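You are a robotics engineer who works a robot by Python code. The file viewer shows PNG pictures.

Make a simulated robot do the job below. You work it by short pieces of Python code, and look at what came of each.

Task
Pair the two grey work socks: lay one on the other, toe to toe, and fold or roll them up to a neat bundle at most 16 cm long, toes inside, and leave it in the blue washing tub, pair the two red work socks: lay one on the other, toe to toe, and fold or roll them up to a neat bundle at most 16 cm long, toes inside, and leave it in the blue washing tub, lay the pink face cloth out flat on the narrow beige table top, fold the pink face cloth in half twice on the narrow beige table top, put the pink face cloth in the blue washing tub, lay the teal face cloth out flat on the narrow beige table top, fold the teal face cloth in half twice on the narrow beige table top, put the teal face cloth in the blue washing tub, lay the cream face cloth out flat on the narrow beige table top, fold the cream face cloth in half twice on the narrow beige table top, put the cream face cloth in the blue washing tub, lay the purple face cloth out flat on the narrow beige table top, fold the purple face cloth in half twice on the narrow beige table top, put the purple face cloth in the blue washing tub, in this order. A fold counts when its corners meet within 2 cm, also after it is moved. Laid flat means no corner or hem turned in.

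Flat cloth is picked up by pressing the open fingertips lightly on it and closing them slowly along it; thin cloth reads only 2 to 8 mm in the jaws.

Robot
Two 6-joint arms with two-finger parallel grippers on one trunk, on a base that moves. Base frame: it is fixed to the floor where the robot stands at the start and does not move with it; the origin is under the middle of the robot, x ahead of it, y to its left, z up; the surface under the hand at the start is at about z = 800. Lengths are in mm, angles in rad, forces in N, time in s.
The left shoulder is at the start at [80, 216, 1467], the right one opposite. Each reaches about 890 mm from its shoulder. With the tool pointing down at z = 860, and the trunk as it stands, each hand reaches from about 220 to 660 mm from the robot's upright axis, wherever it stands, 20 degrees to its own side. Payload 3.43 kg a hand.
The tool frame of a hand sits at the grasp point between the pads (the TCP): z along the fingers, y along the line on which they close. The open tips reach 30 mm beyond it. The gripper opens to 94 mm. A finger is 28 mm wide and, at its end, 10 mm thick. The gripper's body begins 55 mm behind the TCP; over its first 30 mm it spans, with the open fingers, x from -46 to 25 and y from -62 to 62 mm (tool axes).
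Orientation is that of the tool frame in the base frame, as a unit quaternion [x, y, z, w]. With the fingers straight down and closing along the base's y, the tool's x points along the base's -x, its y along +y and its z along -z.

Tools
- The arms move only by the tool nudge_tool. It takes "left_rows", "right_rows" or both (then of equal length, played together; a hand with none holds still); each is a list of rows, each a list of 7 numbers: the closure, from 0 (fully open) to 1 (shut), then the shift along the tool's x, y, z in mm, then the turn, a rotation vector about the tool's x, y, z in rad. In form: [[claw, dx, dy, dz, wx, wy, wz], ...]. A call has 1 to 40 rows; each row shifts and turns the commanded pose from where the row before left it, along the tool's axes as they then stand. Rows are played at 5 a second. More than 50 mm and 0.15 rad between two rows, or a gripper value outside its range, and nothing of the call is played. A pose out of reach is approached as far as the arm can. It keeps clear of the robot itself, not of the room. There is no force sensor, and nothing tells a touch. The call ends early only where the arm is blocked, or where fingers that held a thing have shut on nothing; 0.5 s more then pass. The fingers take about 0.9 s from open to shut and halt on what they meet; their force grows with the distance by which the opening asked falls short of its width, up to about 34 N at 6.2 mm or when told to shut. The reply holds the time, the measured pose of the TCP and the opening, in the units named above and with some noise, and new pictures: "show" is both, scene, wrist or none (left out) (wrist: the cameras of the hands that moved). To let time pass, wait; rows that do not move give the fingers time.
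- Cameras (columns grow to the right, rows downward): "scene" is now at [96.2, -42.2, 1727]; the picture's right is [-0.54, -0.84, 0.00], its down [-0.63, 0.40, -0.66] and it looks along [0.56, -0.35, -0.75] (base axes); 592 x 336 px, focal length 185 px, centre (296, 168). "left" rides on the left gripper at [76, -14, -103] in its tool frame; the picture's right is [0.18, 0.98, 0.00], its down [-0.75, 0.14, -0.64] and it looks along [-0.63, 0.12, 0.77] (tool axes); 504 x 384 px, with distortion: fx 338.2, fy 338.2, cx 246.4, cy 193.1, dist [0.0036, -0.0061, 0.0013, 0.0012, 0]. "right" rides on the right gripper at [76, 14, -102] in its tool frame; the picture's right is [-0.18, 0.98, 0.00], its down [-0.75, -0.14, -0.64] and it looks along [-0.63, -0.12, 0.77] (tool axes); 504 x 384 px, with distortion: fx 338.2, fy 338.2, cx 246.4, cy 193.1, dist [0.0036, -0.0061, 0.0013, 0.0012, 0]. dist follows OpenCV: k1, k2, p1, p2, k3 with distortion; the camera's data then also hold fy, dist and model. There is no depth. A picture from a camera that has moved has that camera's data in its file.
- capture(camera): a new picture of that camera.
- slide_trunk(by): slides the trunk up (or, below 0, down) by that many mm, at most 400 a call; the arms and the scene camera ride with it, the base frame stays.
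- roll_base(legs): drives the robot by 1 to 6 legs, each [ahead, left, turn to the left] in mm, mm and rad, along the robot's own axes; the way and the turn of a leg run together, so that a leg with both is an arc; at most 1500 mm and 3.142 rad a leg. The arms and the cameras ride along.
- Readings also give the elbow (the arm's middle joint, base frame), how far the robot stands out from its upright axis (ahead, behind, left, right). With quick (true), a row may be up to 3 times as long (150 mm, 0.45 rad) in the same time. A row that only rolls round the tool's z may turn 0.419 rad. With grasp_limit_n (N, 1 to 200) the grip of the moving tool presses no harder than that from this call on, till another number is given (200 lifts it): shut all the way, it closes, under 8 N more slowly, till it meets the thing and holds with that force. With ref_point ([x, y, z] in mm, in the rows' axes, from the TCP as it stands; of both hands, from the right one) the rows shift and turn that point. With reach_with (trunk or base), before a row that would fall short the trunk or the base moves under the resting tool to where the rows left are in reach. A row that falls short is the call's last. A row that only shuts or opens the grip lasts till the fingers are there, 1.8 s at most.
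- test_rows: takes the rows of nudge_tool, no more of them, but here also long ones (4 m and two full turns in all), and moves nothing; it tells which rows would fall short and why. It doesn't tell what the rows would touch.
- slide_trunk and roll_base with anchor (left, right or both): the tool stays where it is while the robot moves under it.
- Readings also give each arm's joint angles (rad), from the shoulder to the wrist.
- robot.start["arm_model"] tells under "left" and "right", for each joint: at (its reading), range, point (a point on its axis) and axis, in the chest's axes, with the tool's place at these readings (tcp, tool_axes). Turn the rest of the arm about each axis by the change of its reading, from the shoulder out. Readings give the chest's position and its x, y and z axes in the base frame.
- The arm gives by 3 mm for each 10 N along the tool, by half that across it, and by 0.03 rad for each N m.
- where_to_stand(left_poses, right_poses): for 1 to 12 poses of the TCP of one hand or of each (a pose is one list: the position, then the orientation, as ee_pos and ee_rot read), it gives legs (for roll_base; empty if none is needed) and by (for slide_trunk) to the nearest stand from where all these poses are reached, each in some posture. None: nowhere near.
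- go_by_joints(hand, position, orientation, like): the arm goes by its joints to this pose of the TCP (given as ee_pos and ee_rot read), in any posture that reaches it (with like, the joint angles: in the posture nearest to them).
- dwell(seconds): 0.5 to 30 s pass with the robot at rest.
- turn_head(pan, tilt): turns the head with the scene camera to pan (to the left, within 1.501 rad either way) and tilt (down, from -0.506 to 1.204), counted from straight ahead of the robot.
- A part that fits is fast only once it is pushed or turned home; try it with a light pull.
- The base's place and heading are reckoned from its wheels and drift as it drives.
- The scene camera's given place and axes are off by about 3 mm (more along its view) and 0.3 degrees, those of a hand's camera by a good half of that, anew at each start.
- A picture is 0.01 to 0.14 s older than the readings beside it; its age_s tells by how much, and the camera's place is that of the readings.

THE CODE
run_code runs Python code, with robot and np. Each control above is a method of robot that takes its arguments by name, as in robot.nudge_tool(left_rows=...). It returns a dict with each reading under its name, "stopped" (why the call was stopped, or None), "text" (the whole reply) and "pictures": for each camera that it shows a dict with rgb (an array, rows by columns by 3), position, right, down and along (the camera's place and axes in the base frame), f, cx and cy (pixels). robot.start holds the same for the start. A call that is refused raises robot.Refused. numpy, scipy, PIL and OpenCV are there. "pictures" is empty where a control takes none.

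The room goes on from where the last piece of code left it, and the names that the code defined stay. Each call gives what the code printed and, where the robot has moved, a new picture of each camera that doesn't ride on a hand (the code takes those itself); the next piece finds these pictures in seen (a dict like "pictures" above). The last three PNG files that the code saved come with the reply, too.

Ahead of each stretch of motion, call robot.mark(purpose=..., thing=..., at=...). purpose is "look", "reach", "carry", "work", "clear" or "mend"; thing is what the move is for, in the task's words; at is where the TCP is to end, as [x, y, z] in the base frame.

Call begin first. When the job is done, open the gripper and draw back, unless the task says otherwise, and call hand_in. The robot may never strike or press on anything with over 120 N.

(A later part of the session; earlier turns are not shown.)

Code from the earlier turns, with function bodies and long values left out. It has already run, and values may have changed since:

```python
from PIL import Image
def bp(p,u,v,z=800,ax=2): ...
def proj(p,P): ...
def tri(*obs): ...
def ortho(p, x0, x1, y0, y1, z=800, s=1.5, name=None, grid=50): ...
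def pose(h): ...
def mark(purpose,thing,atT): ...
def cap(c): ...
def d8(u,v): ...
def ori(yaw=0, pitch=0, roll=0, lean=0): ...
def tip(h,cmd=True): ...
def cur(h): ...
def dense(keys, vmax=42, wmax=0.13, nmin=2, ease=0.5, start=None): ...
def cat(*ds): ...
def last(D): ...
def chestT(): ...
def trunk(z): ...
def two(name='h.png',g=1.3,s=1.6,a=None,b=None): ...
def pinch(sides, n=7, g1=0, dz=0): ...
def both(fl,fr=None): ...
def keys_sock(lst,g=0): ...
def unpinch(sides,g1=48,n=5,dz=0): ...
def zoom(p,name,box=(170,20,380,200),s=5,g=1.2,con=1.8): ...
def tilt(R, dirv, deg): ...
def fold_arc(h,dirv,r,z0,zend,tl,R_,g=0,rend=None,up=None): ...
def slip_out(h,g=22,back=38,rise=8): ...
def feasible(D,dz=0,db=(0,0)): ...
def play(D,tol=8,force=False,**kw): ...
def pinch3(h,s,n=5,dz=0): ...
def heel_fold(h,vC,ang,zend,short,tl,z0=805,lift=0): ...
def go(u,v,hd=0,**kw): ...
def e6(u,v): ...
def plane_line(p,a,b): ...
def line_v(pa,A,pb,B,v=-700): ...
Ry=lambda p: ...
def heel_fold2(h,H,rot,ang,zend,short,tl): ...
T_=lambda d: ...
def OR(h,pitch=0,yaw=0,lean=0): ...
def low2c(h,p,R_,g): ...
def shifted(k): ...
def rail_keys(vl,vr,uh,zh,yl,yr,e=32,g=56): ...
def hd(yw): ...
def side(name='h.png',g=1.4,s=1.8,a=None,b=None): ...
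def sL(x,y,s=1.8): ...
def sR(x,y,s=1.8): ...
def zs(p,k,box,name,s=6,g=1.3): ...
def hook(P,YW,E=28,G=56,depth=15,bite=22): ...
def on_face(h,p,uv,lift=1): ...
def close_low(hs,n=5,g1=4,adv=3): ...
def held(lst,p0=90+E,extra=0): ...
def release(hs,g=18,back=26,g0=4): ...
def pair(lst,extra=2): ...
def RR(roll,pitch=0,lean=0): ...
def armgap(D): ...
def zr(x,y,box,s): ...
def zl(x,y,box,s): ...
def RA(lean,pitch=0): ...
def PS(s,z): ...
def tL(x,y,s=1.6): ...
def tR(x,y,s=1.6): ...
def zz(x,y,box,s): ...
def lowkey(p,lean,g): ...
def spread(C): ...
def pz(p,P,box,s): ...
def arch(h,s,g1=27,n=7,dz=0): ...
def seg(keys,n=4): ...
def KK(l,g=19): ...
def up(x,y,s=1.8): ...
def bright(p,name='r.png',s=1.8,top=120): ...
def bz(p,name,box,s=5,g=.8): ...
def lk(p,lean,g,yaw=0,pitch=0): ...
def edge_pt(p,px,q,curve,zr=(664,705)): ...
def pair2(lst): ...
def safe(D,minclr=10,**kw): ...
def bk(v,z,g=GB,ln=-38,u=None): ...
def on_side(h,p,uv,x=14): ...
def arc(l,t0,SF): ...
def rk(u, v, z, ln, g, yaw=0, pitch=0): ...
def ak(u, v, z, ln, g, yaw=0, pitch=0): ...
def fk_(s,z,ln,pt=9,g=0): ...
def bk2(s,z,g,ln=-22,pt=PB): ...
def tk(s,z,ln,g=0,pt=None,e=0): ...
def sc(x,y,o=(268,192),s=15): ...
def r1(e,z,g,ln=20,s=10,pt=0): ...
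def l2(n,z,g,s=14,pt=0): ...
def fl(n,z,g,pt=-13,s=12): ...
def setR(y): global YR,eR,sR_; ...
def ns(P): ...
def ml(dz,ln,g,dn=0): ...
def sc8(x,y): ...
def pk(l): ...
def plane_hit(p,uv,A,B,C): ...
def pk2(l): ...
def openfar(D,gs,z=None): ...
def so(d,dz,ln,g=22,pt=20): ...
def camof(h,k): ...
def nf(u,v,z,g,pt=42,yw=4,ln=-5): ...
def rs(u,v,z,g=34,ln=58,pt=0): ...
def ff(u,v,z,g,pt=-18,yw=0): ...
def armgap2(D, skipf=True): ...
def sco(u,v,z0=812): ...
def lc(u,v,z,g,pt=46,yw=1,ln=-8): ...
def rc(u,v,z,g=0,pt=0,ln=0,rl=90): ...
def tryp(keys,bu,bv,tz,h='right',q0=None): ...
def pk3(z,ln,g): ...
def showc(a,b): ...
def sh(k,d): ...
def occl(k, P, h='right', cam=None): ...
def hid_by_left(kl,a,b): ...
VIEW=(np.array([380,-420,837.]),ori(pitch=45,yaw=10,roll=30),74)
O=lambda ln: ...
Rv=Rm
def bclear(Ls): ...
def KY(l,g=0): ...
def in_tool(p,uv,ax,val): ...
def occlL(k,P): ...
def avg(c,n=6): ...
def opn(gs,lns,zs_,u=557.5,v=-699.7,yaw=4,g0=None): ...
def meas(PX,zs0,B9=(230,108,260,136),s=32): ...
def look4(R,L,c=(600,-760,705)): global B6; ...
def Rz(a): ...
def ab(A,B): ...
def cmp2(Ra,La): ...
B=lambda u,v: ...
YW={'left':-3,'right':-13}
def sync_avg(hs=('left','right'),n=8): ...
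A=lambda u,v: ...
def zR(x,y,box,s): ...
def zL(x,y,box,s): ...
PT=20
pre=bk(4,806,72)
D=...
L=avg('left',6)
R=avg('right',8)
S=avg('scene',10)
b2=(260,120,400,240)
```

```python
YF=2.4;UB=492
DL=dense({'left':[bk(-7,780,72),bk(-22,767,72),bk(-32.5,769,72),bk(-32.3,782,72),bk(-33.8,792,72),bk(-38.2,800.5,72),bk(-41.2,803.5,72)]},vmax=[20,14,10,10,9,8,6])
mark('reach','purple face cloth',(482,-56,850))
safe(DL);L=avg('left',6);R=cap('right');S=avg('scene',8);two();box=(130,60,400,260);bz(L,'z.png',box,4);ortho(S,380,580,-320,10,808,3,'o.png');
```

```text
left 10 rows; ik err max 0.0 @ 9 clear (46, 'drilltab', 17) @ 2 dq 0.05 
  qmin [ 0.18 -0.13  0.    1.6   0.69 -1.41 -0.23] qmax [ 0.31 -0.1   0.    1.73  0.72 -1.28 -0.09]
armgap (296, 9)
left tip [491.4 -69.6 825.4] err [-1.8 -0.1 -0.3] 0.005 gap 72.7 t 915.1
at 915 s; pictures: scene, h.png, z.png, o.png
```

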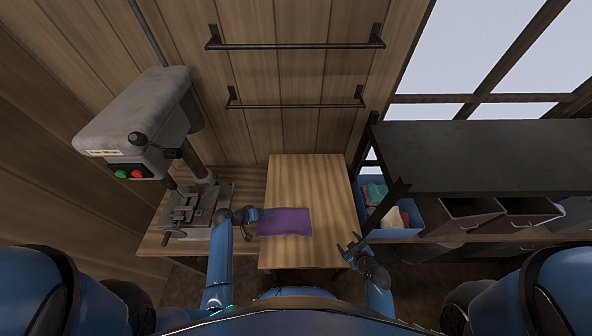

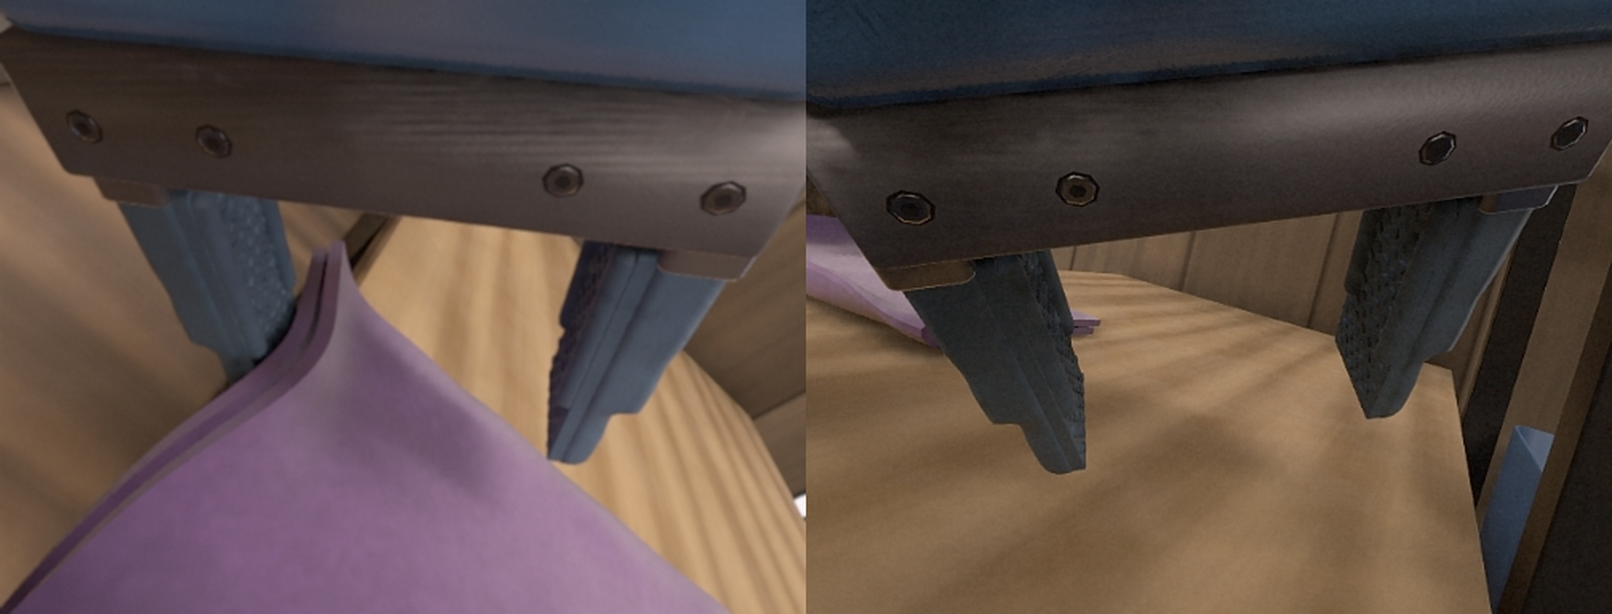

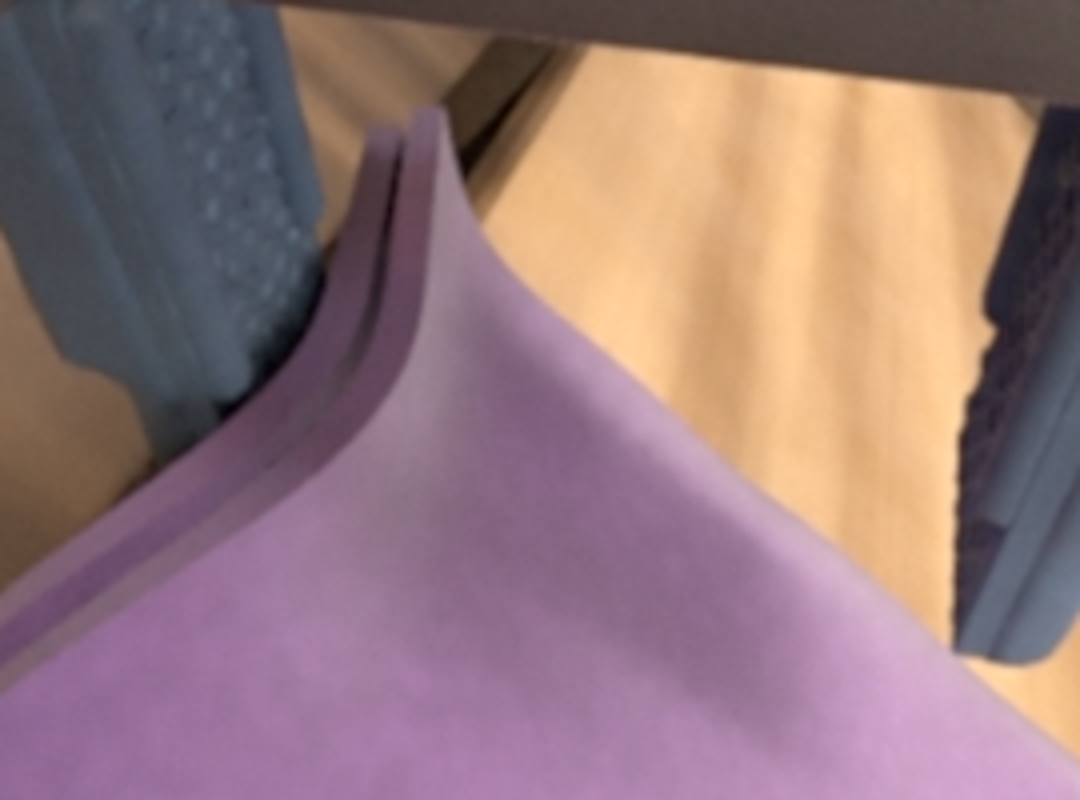

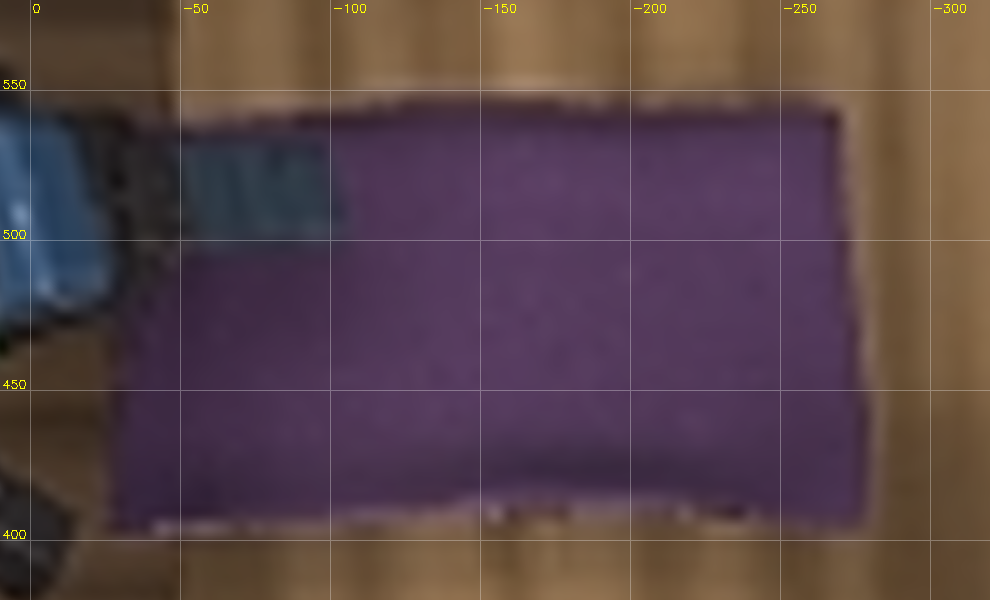

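```python
Ls=[];G1=72
for i in range(1,8):
    f=min(i,6)/6;g_=G1+(6.5-G1)*f;k=bk(-41.2-2.5*f,803.5+3.5*f,g_);Ls.append((k[0],k[1],g_ if i<6 else 0))
play({'left':Ls});L=avg('left',6);R=avg('right',6);S=avg('scene',10);two();bz(L,'z.png',box,4)
Image.fromarray(np.hstack([ortho(S,490,570,-80,0,820,8,grid=10),ortho(S,490,570,-300,-220,805,8,grid=10)])).save('o.png')
print(pose('left')[0]+30*pose('left')[1][:,2],tip('left'))
```

```text
left tip [491.  -45.9 809.7] err [-1.1  0.5  0.6] 0.005 gap 7.2 t 916.7
[491.03491601 -45.88076579 809.67721823] [492.10724501 -46.25878849 809.00089979]
at 917 s; pictures: scene, h.png, z.png, o.png
```

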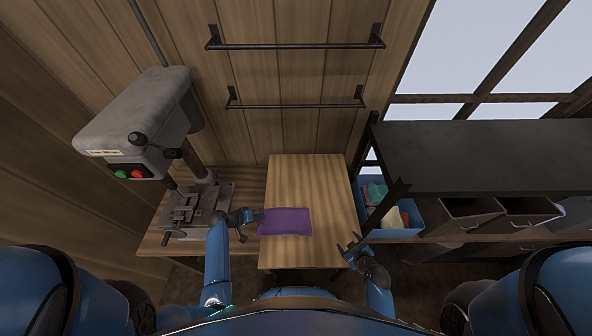

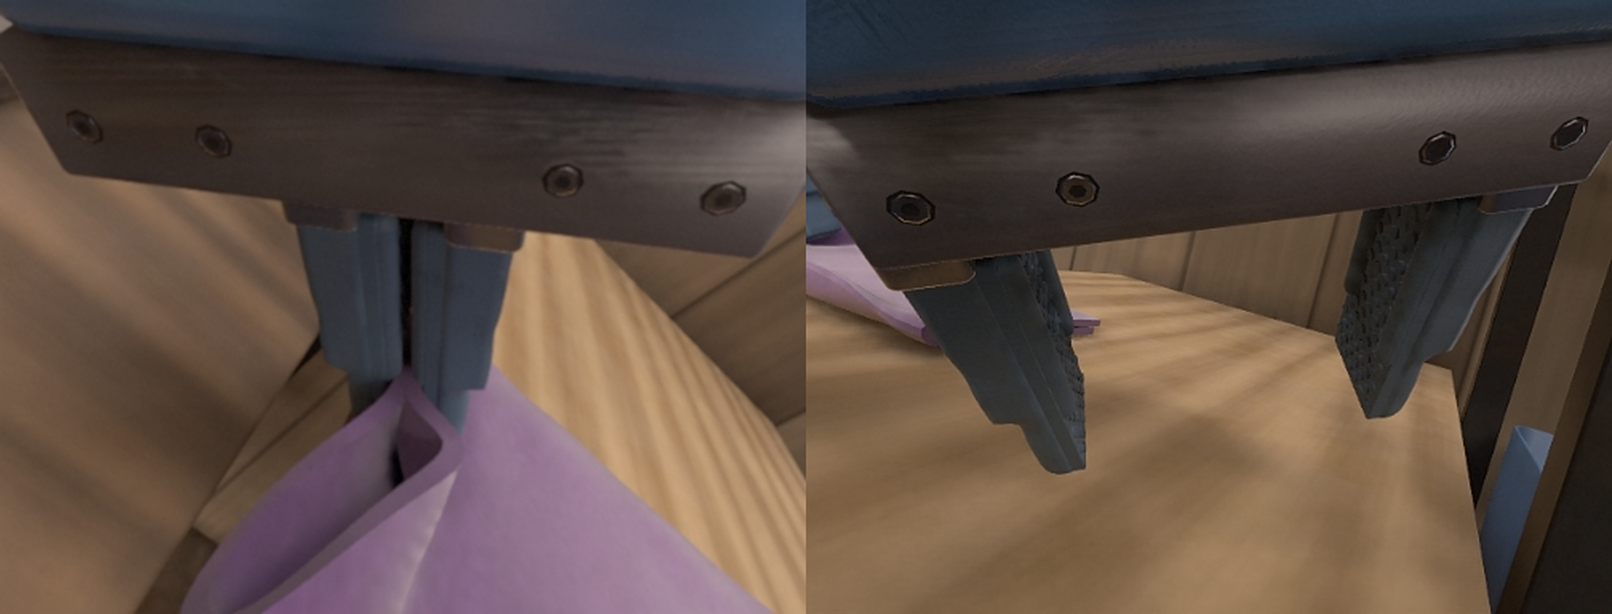

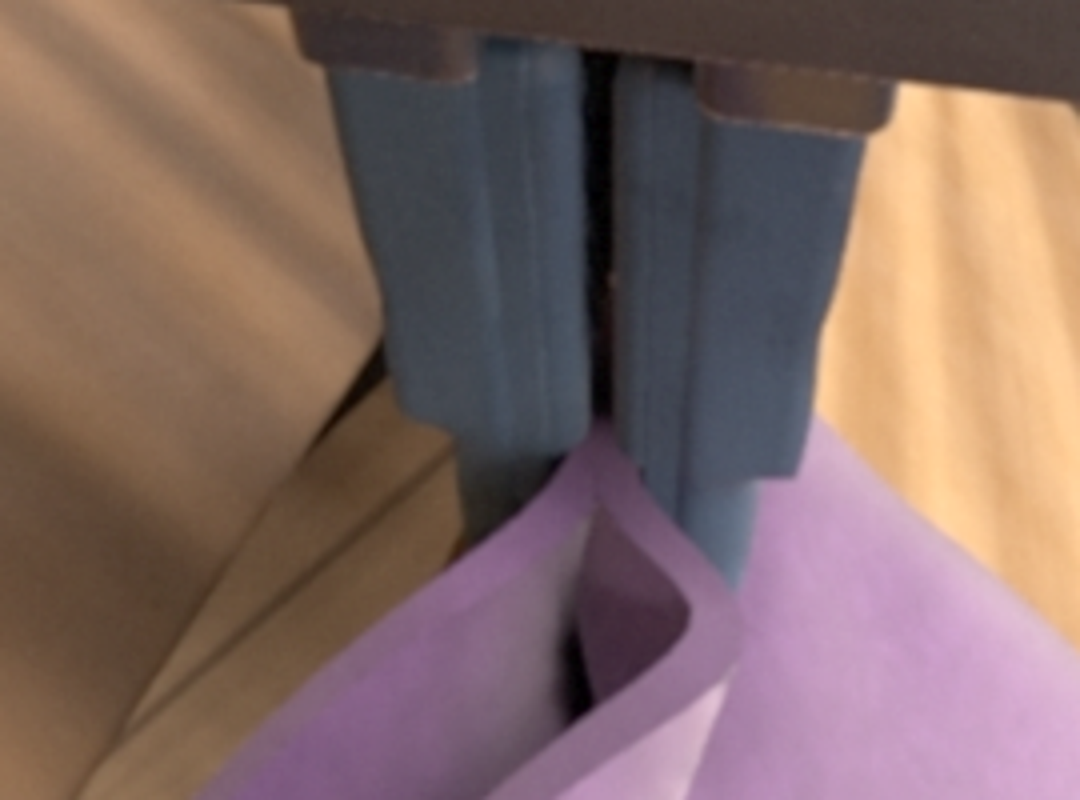

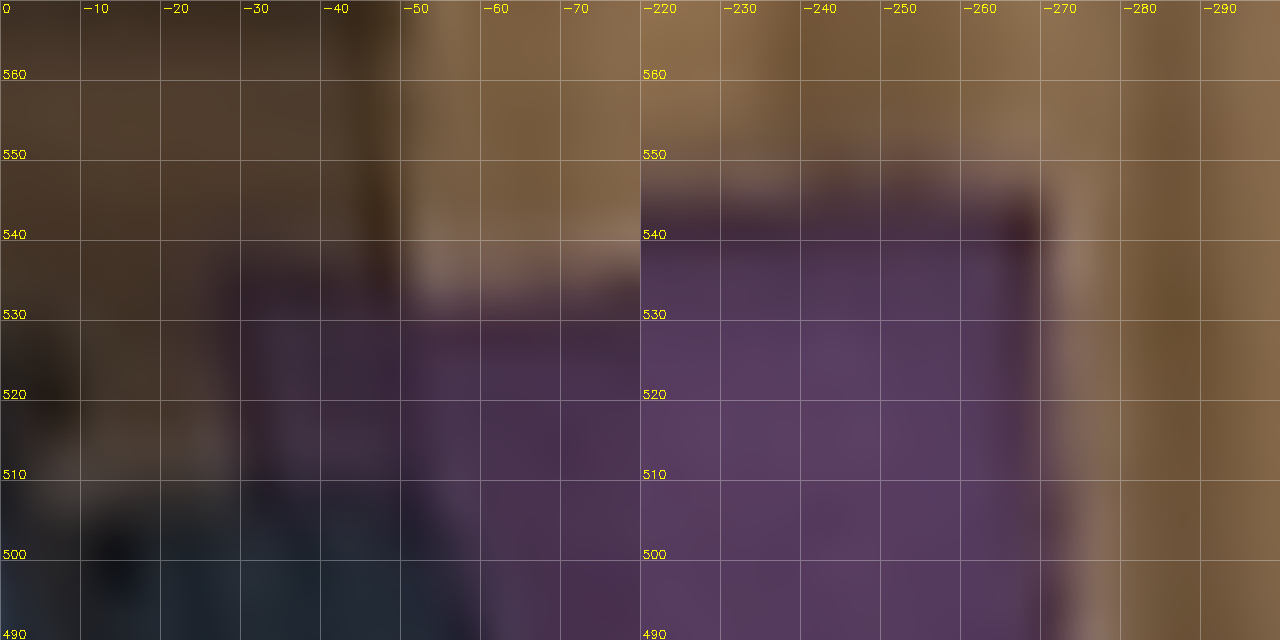

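```python
print('bite',on_side('left',L,zz(600,418,box,4)))
t0=tip('left');SF=187
D=dense({'left':arc([(8,26,-28),(30,47,-12),(60,69,-3),(92,87,4),(124,90,13),(158,79,26),(187,57,37),(203,40,43)],t0,SF)},vmax=24,wmax=.11)
mark('work','purple face cloth',(492,-255,843))
safe(D);L=avg('left',6);R=avg('right',10);S=avg('scene',12);two();ortho(S,490,590,-300,-200,815,9,'o.png',grid=10);b3=(270,140,380,250);bz(R,'z2.png',b3,9,g=1.0)
```

```text
bite [ 14.   -2.3 -38.1]
left 15 rows; ik err max 0.0 @ 5 clear (48, 'table', 26) @ 14 dq 0.22 
  qmin [-0.88 -0.14  0.    0.98 -0.74 -1.81 -0.14] qmax [ 0.22  0.46  0.    1.96  0.65 -1.35  0.75]
armgap (54, 14)
left tip [ 498.3 -226.1  840.3] err [-1.4 -0.1  0.3] 0.006 gap 6.1 t 920.1
at 920 s; pictures: scene, h.png, o.png, z2.png
```

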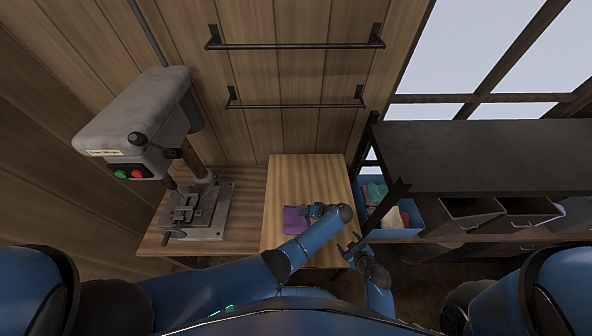

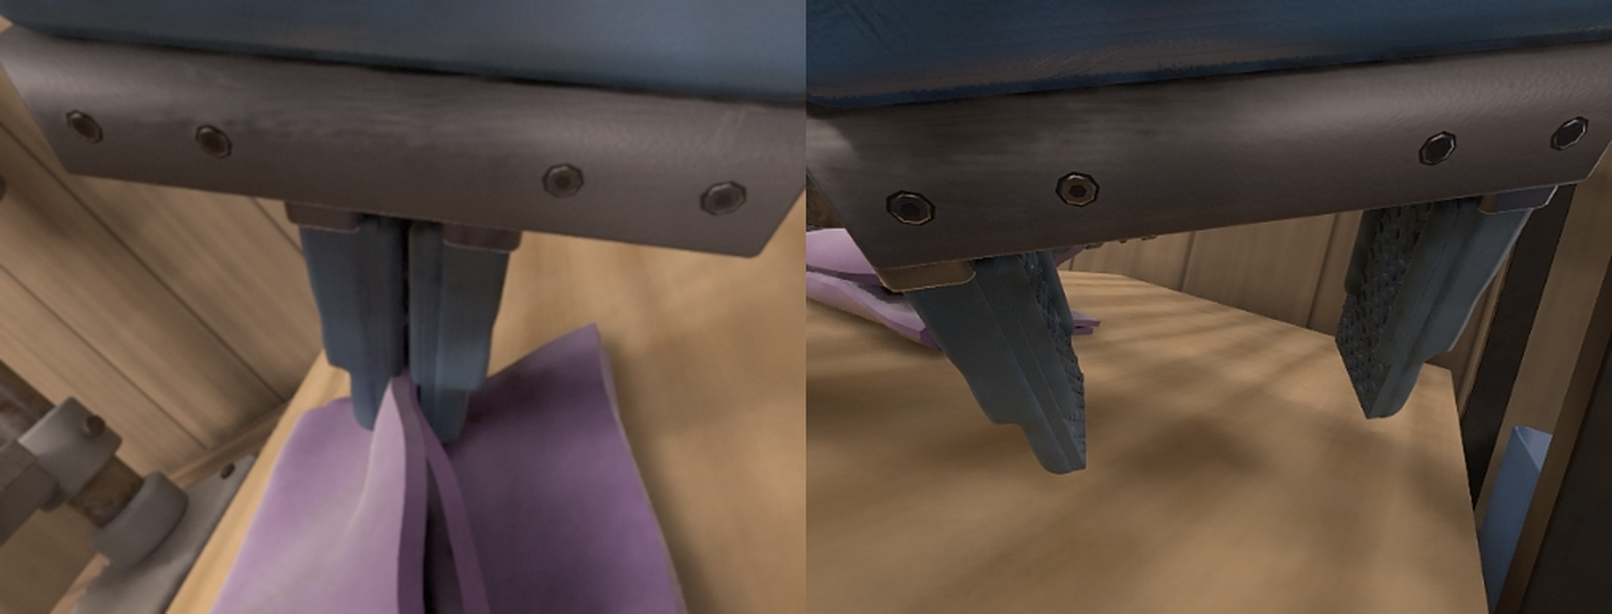

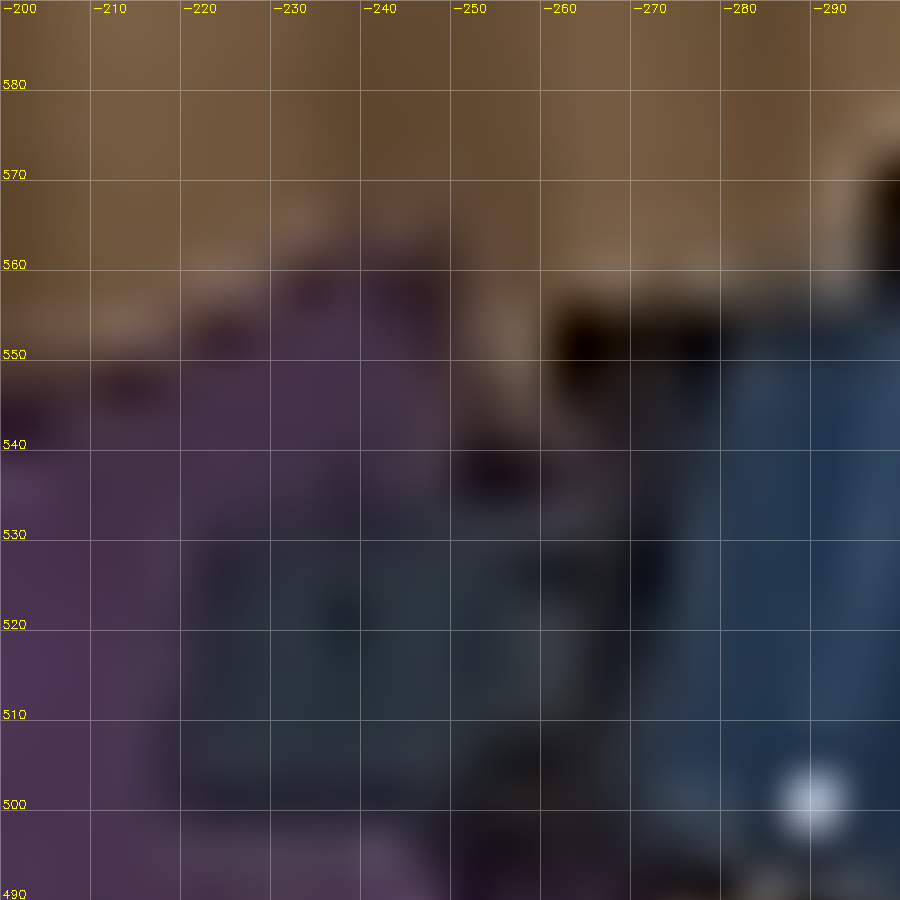

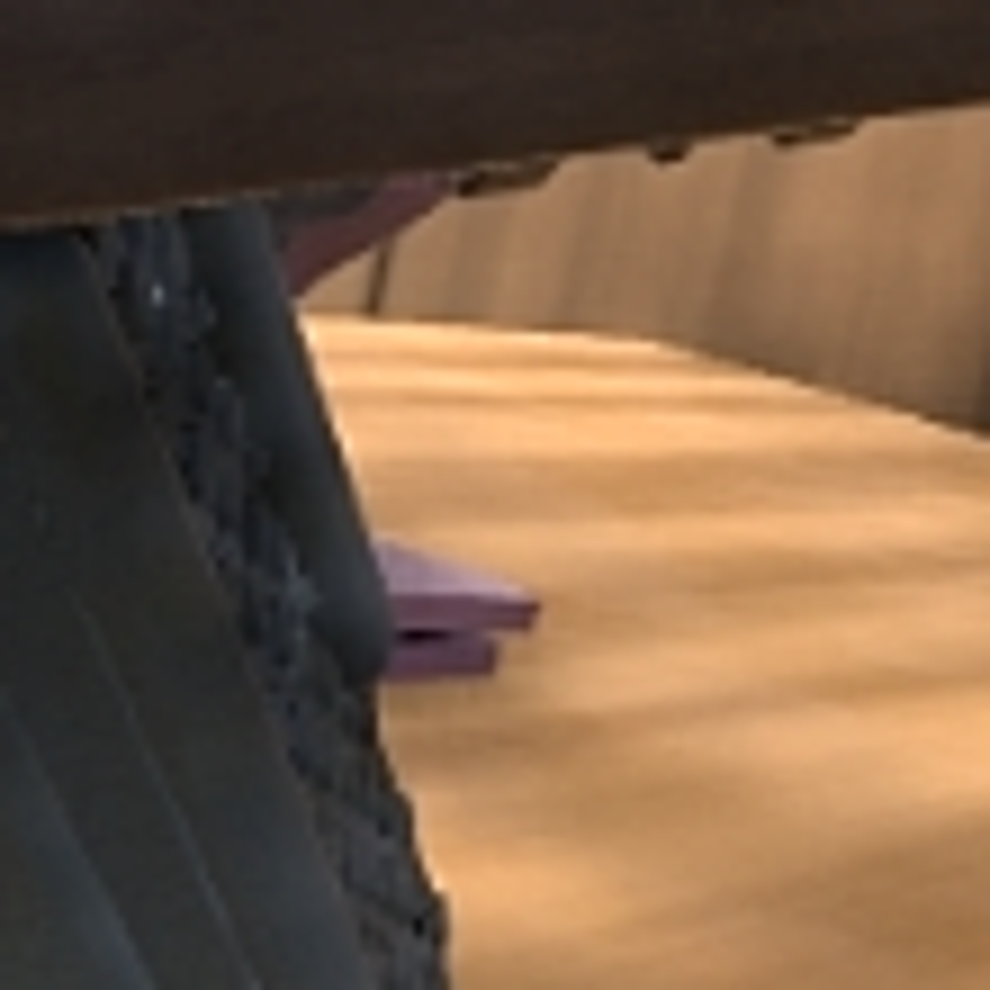

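```python
SF=188
D=dense({'left':arc([(208,30,44.5),(211,22.5,45)],t0,SF)},vmax=14)
safe(D);L=avg('left',6);R=avg('right',10);S=avg('scene',12);two();ortho(S,490,590,-300,-200,815,9,'o.png',grid=10);bz(R,'z2.png',b3,9,g=1.0)
```

```text
left 3 rows; ik err max 0.0 @ 0 clear (27, 'table', 26) @ 2 dq 0.07 
  qmin [-0.89  0.48  0.    0.77 -0.75 -1.76  0.78] qmax [-0.89  0.53  0.    0.91 -0.74 -1.72  0.84]
armgap (36, 2)
left tip [ 499.2 -233.8  822.5] err [-0.8  0.3  0.1] 0.004 gap 6.1 t 921.2
at 921 s; pictures: scene, h.png, o.png, z2.png
```

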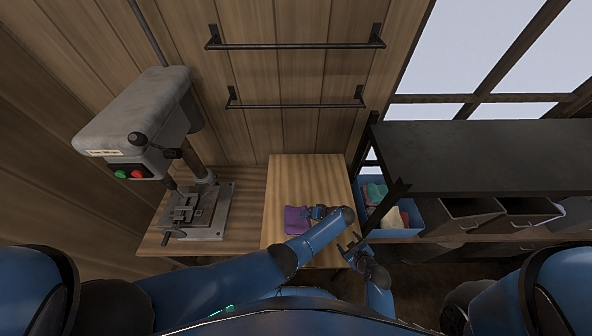

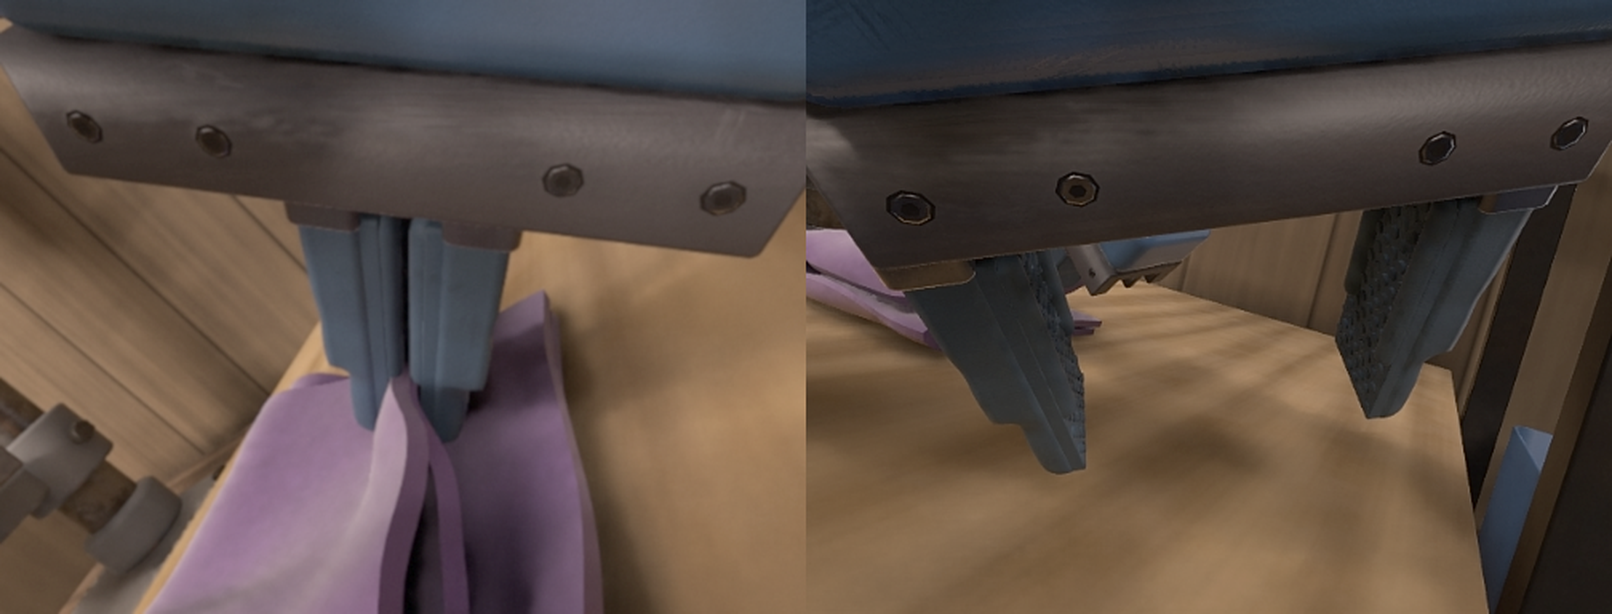

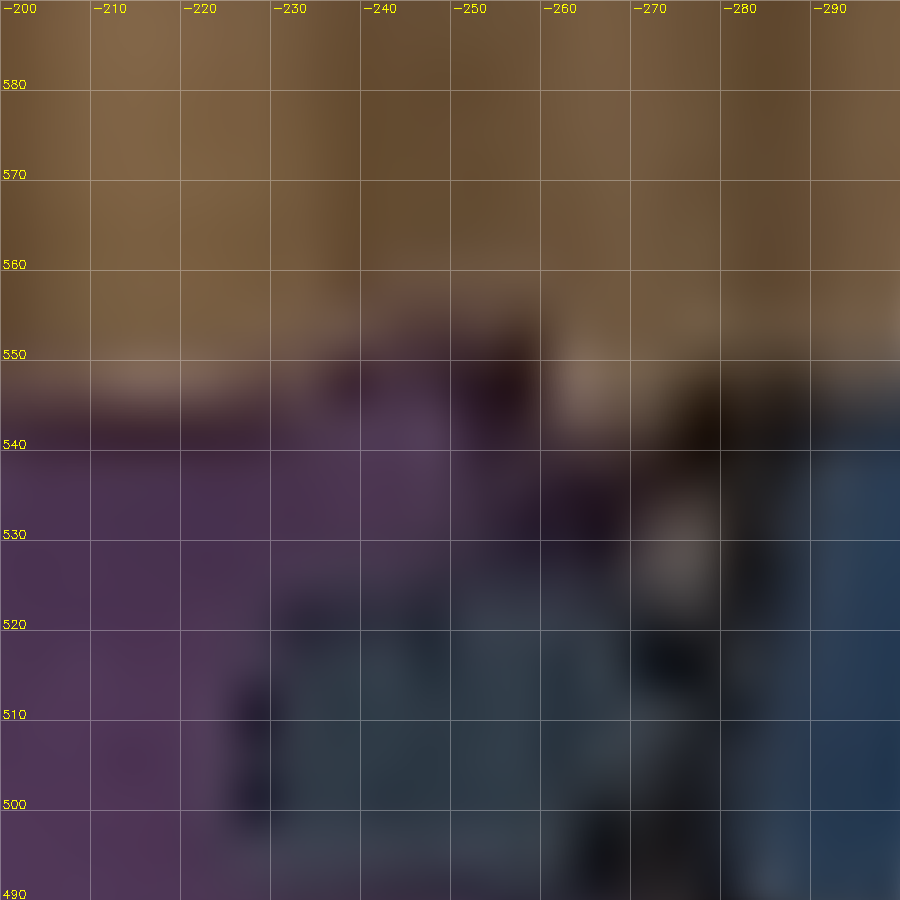

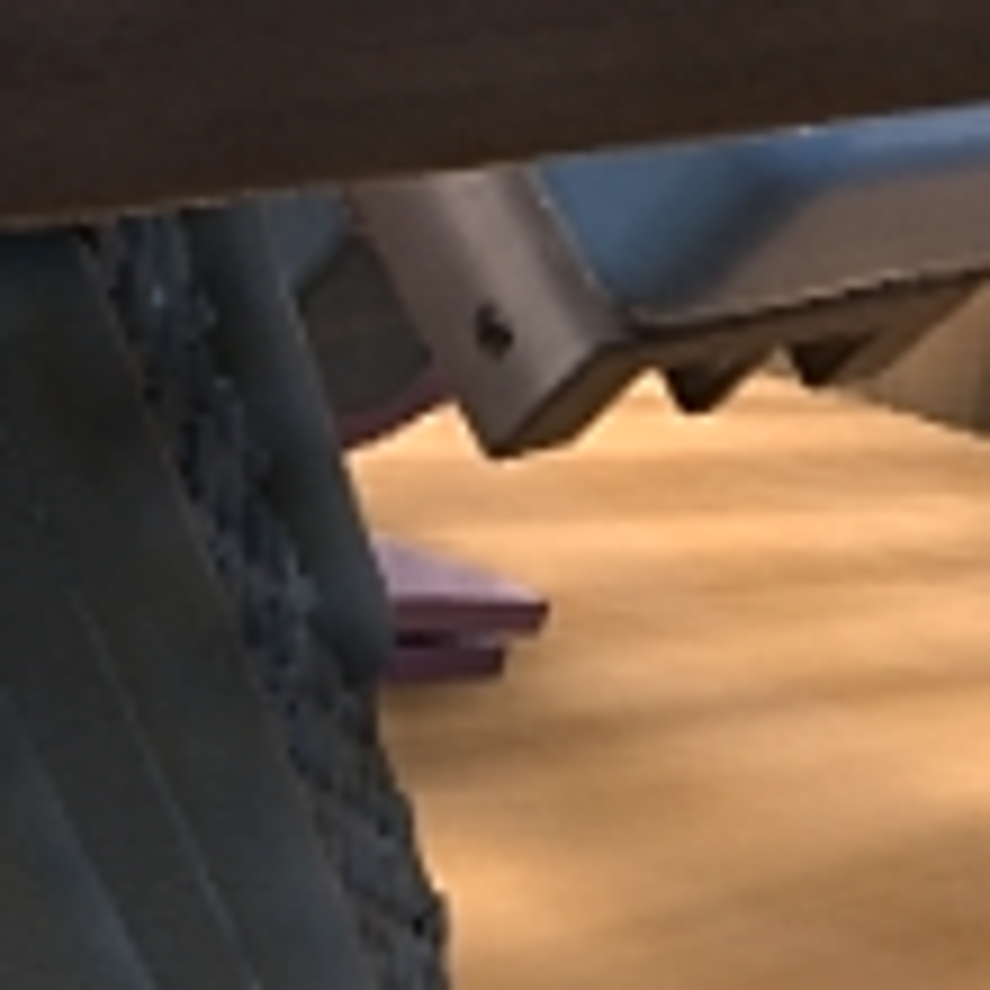

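```python
t,R_,_=cur('left');b=np.array([np.sin(np.radians(YF)),-1,0]);t=t+2.2*b;yu=R_[:,1]*np.sign(R_[2,1]);g=22;t1=t+yu*(g-6)/2
O=lambda ln:ori(yaw=YF,lean=ln,pitch=PT)
D={'left':[(t,R_,0),(t+yu*(g-6)/4,R_,g*.7),(t1,R_,g),(t1+b*4+[0,0,.5],R_,g),(t1+b*15+[0,0,2.5],O(43),g),(t1+b*27+[0,0,7],O(39),g),(t1+b*37+[0,0,18],O(34),g)]}
OBL=(np.array([440,-60,915.]),ori(yaw=-40,pitch=32),70)
D=cat(D,dense({'left':[((498,-258,885),ori(lean=26,pitch=20),26),((470,-160,918),ori(lean=8,pitch=25,yaw=-15),45),OBL]},start=last(D),vmax=38))
mark('clear','purple face cloth',(430,-50,940))
Sa=S
safe(D);L=avg('left',6);R=avg('right',12);S=avg('scene',12);Rv=R;two();ortho(S,380,590,-320,-110,815,4.4,'o.png');b4=(295,155,365,220);bz(R,'z2.png',b4,14,g=1.2)
```

```text
left 17 rows; ik err max 0.0 @ 7 clear (27, 'table', 26) @ 0 dq 0.26 
  qmin [-0.9  -0.29  0.    0.76 -0.75 -1.81 -0.69] qmax [ 0.06  0.54  0.    2.24  0.37 -1.48  0.84]
armgap (35, 0)
left tip [438.8 -59.8 914.7] err [-1.3  0.2 -0.3] 0.005 gap 70.2 t 924.9
at 925 s; pictures: scene, h.png, o.png, z2.png
```

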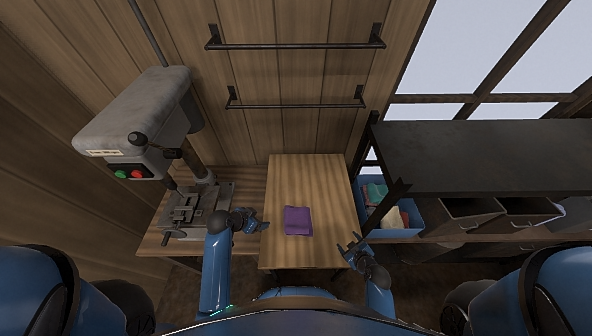

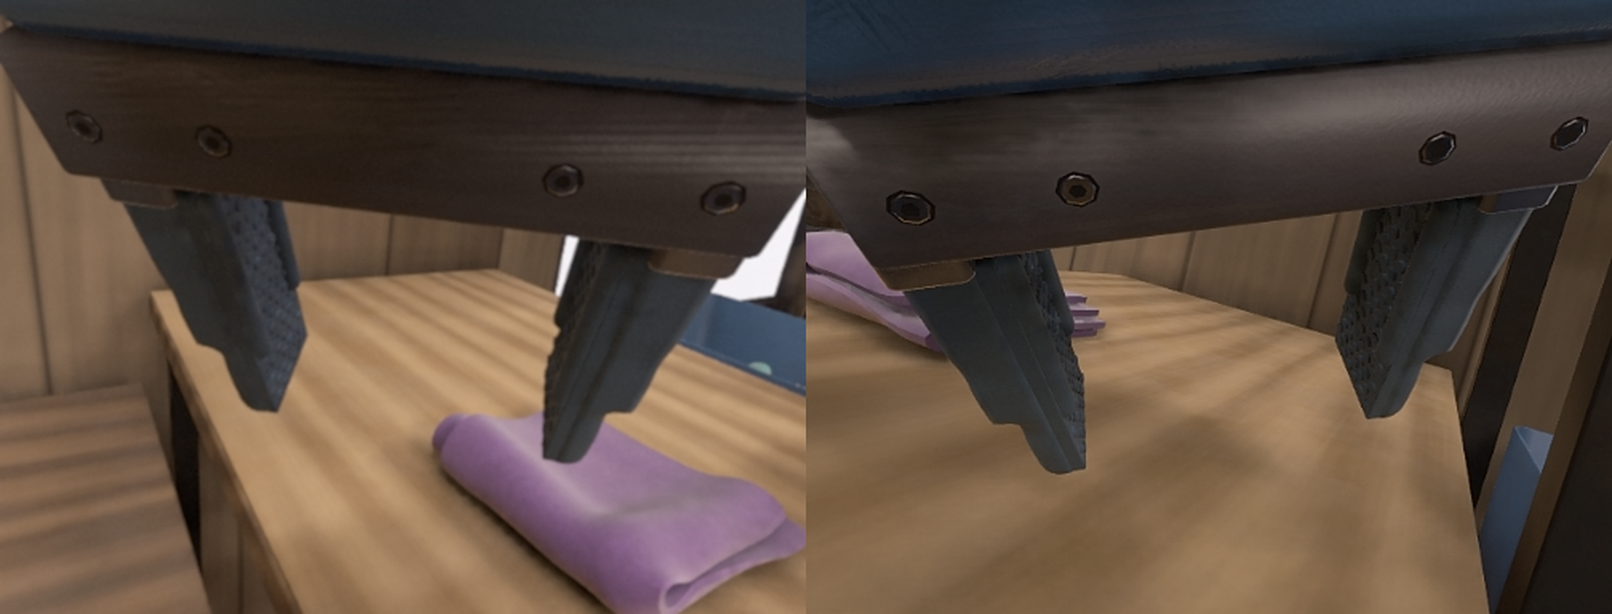

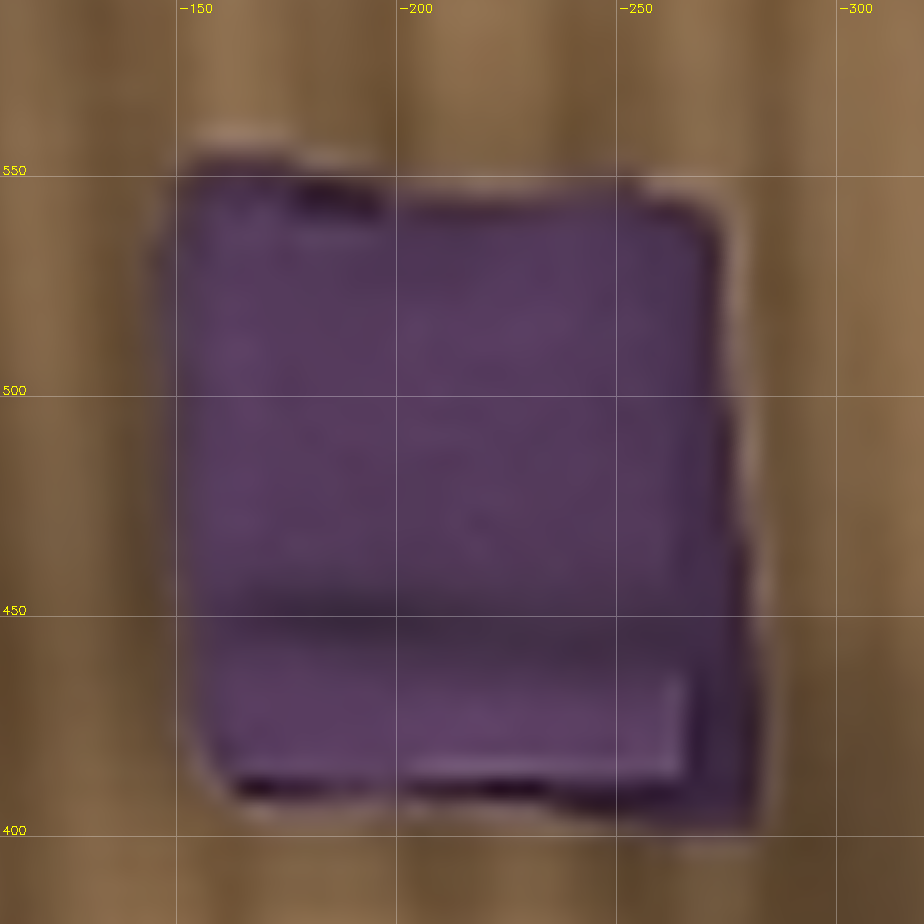

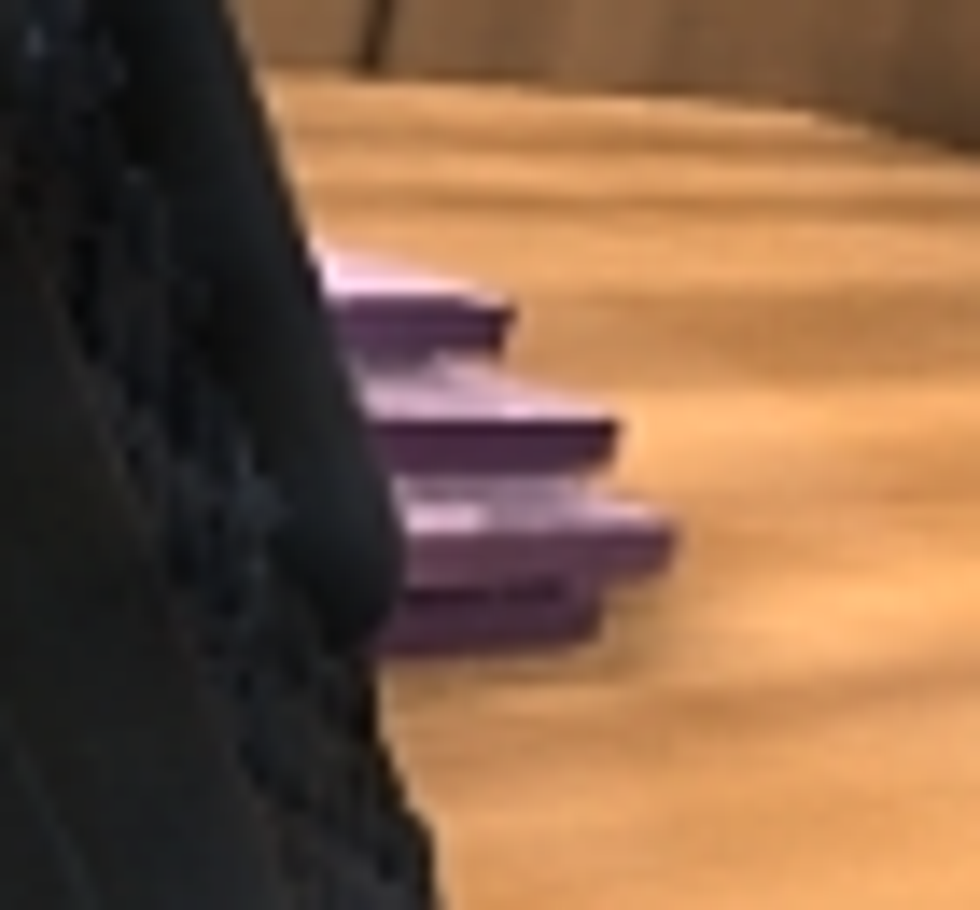

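```python
k=(np.array([492,-258,868.]),ori(yaw=5,pitch=12,lean=-3),92)
Rc=R;p0,R0=pose('right')
print([occl(k,P)[0] for P in((543,-273,810),(536,-272,804),(538,-256,822))])
mark('reach','purple face cloth',(497,-195,835))
D=dense({'right':[((440,-340,862),ori(pitch=29,yaw=9,roll=14),84),k]},vmax=38)
safe(D);R=avg('right',8);bright(R)
uv=proj(R,(540,-266,812))[0].round().astype(int);b5=(uv[0]-40,uv[1]-30,uv[0]+40,uv[1]+40);bz(R,'z.png',b5,12,g=1.2);print(b5)
ortho(R,395,570,-300,-130,818,5,'o.png',grid=20);
```

```text
['ok', 'ok', 'ok']
right 8 rows; ik err max 0.0 @ 5 clear (68, 'table', 30) @ 0 dq 0.35 
  qmin [-0.48 -0.63  0.    1.81 -0.13 -1.72 -0.86] qmax [ 0.09  0.08  0.    2.16  0.25 -0.78  0.36]
armgap (103, 7)
right tip [ 491.3 -259.1  867.6] err [-0.7 -1.1 -0.4] 0.003 gap 91.4 t 927.0
(np.int64(205), np.int64(103), np.int64(285), np.int64(173))
at 927 s; pictures: scene, r.png, z.png, o.png
```

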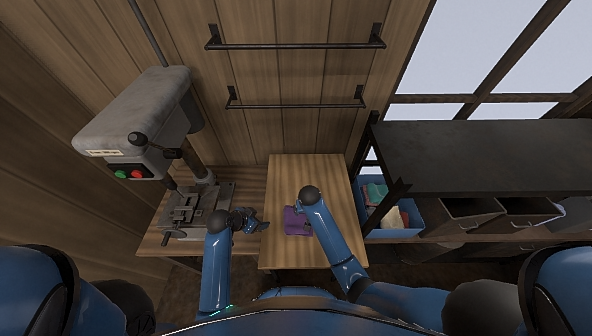

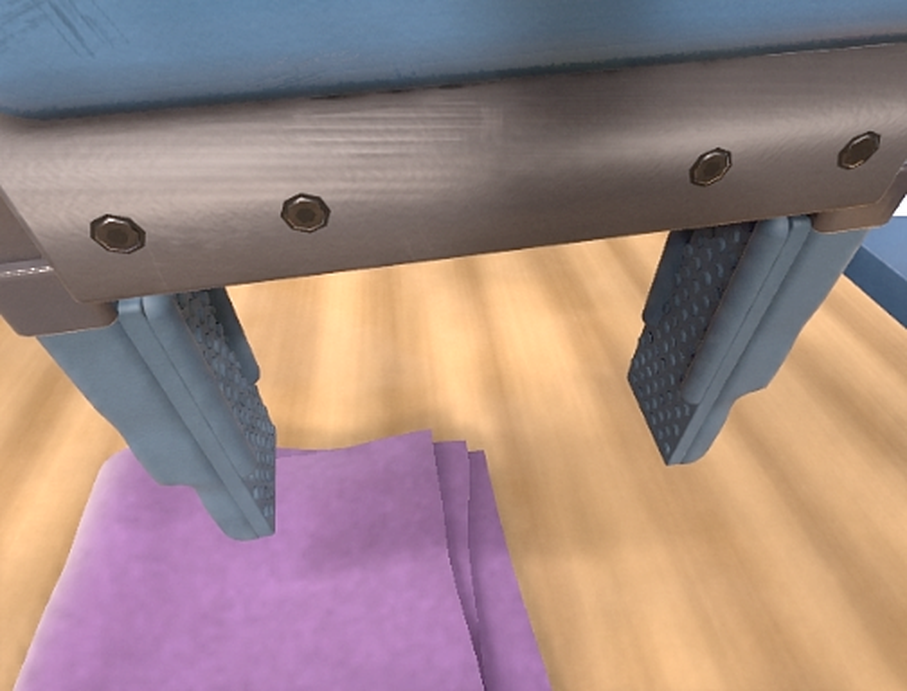

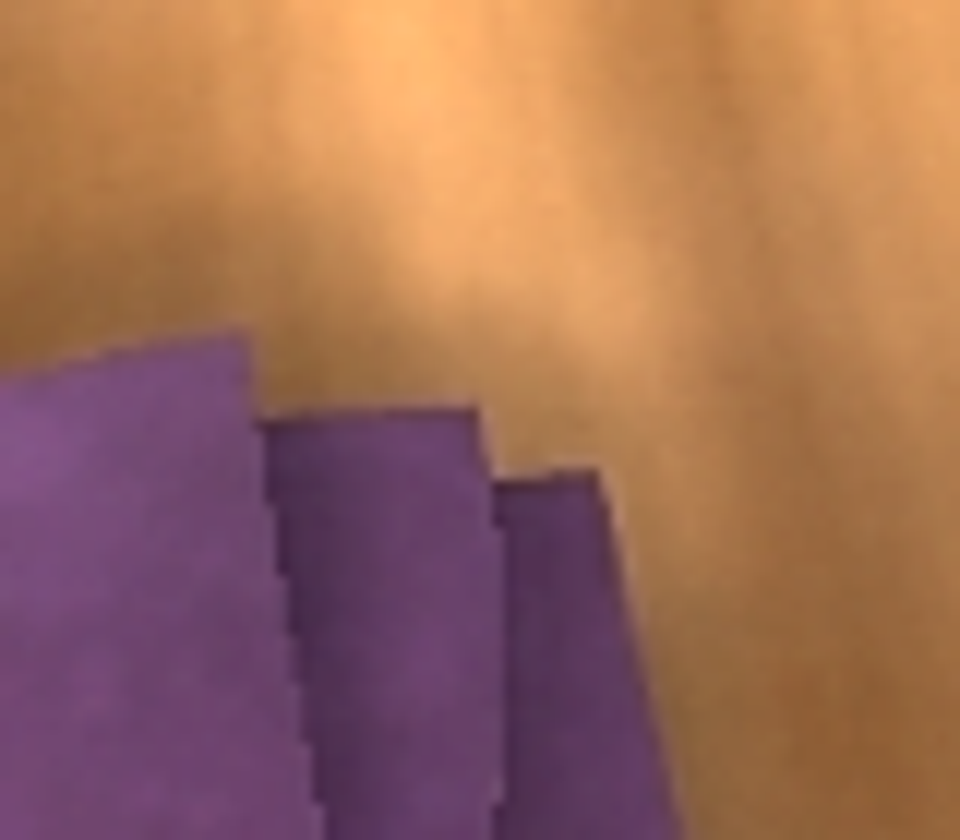

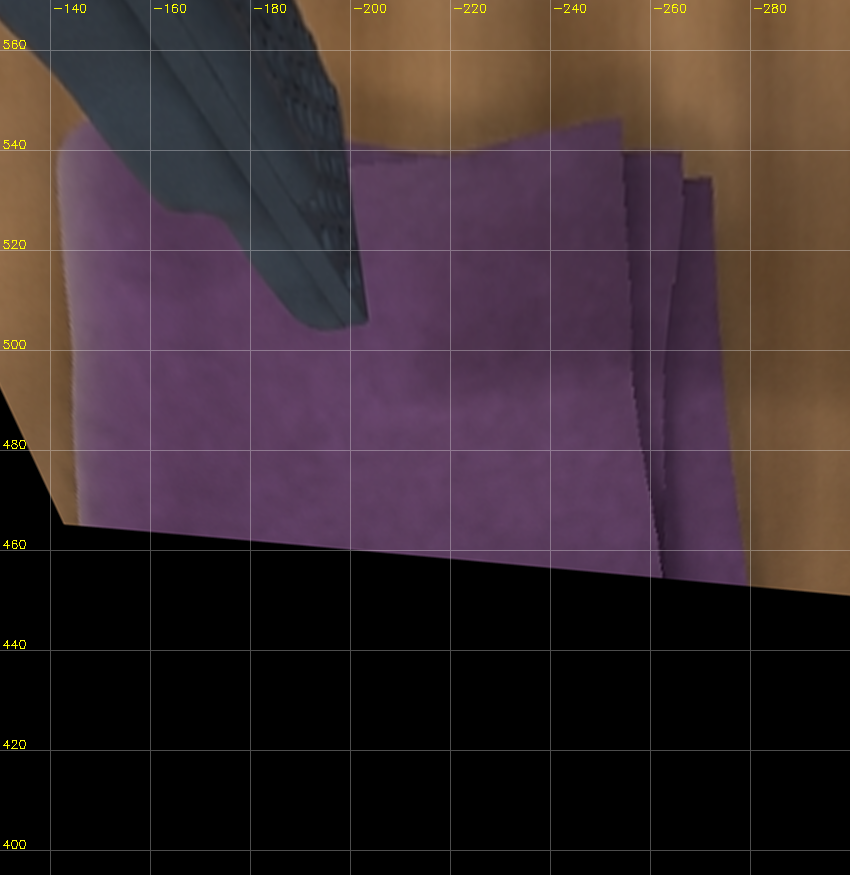

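```python
C=[]
for nm,a,b in(('L4',(248,328),(517,310)),('L3',(479,407),(622,422)),('L2',(599,468),(681,520))):
    X,e=tri((R,*zz(*a,b5,12)),(Rv,*zz(*b,b4,14)));print(nm,X.round(1),e);C.append(X-[0,0,2])
l1=[bp(Rv,*zz(600,637,b4,14),z).round(1) for z in(800,801,802)];print(l1)
C.append(np.r_[C[2][:2]+[-6,.5],803]);spread(C);Rtop=R
print(C)
```

```text
L4 [ 543.4 -254.2  821.4] [array([-0.1,  0.2]), array([ 0.1, -0. ])]
L3 [ 541.8 -266.8  815.9] [array([-0.2,  0.3]), array([ 0.2, -0. ])]
L2 [ 542.  -273.7  810.1] [array([-0.2,  0.2]), array([ 0.2, -0. ])]
[array([ 540.4, -270.2,  800. ]), array([ 536.6, -272.8,  801. ]), array([ 532.8, -275.3,  802. ])]
xy
 [[ 0. 13. 20. 20.]
 [13.  0.  7.  9.]
 [20.  7.  0.  6.]
 [20.  9.  6.  0.]] 
3d
 [[ 0. 14. 23. 26.]
 [14.  0.  9. 14.]
 [23.  9.  0.  8.]
 [26. 14.  8.  0.]]
[array([ 543.39847076, -254.22860485,  819.4235582 ]), array([ 541.80562591, -266.81636151,  813.90896888]), array([ 542.03614095, -273.72427069,  808.09984941]), array([ 536.03614095, -273.22427069,  803.        ])]
at 927 s; pictures: none, as the robot has not moved
```

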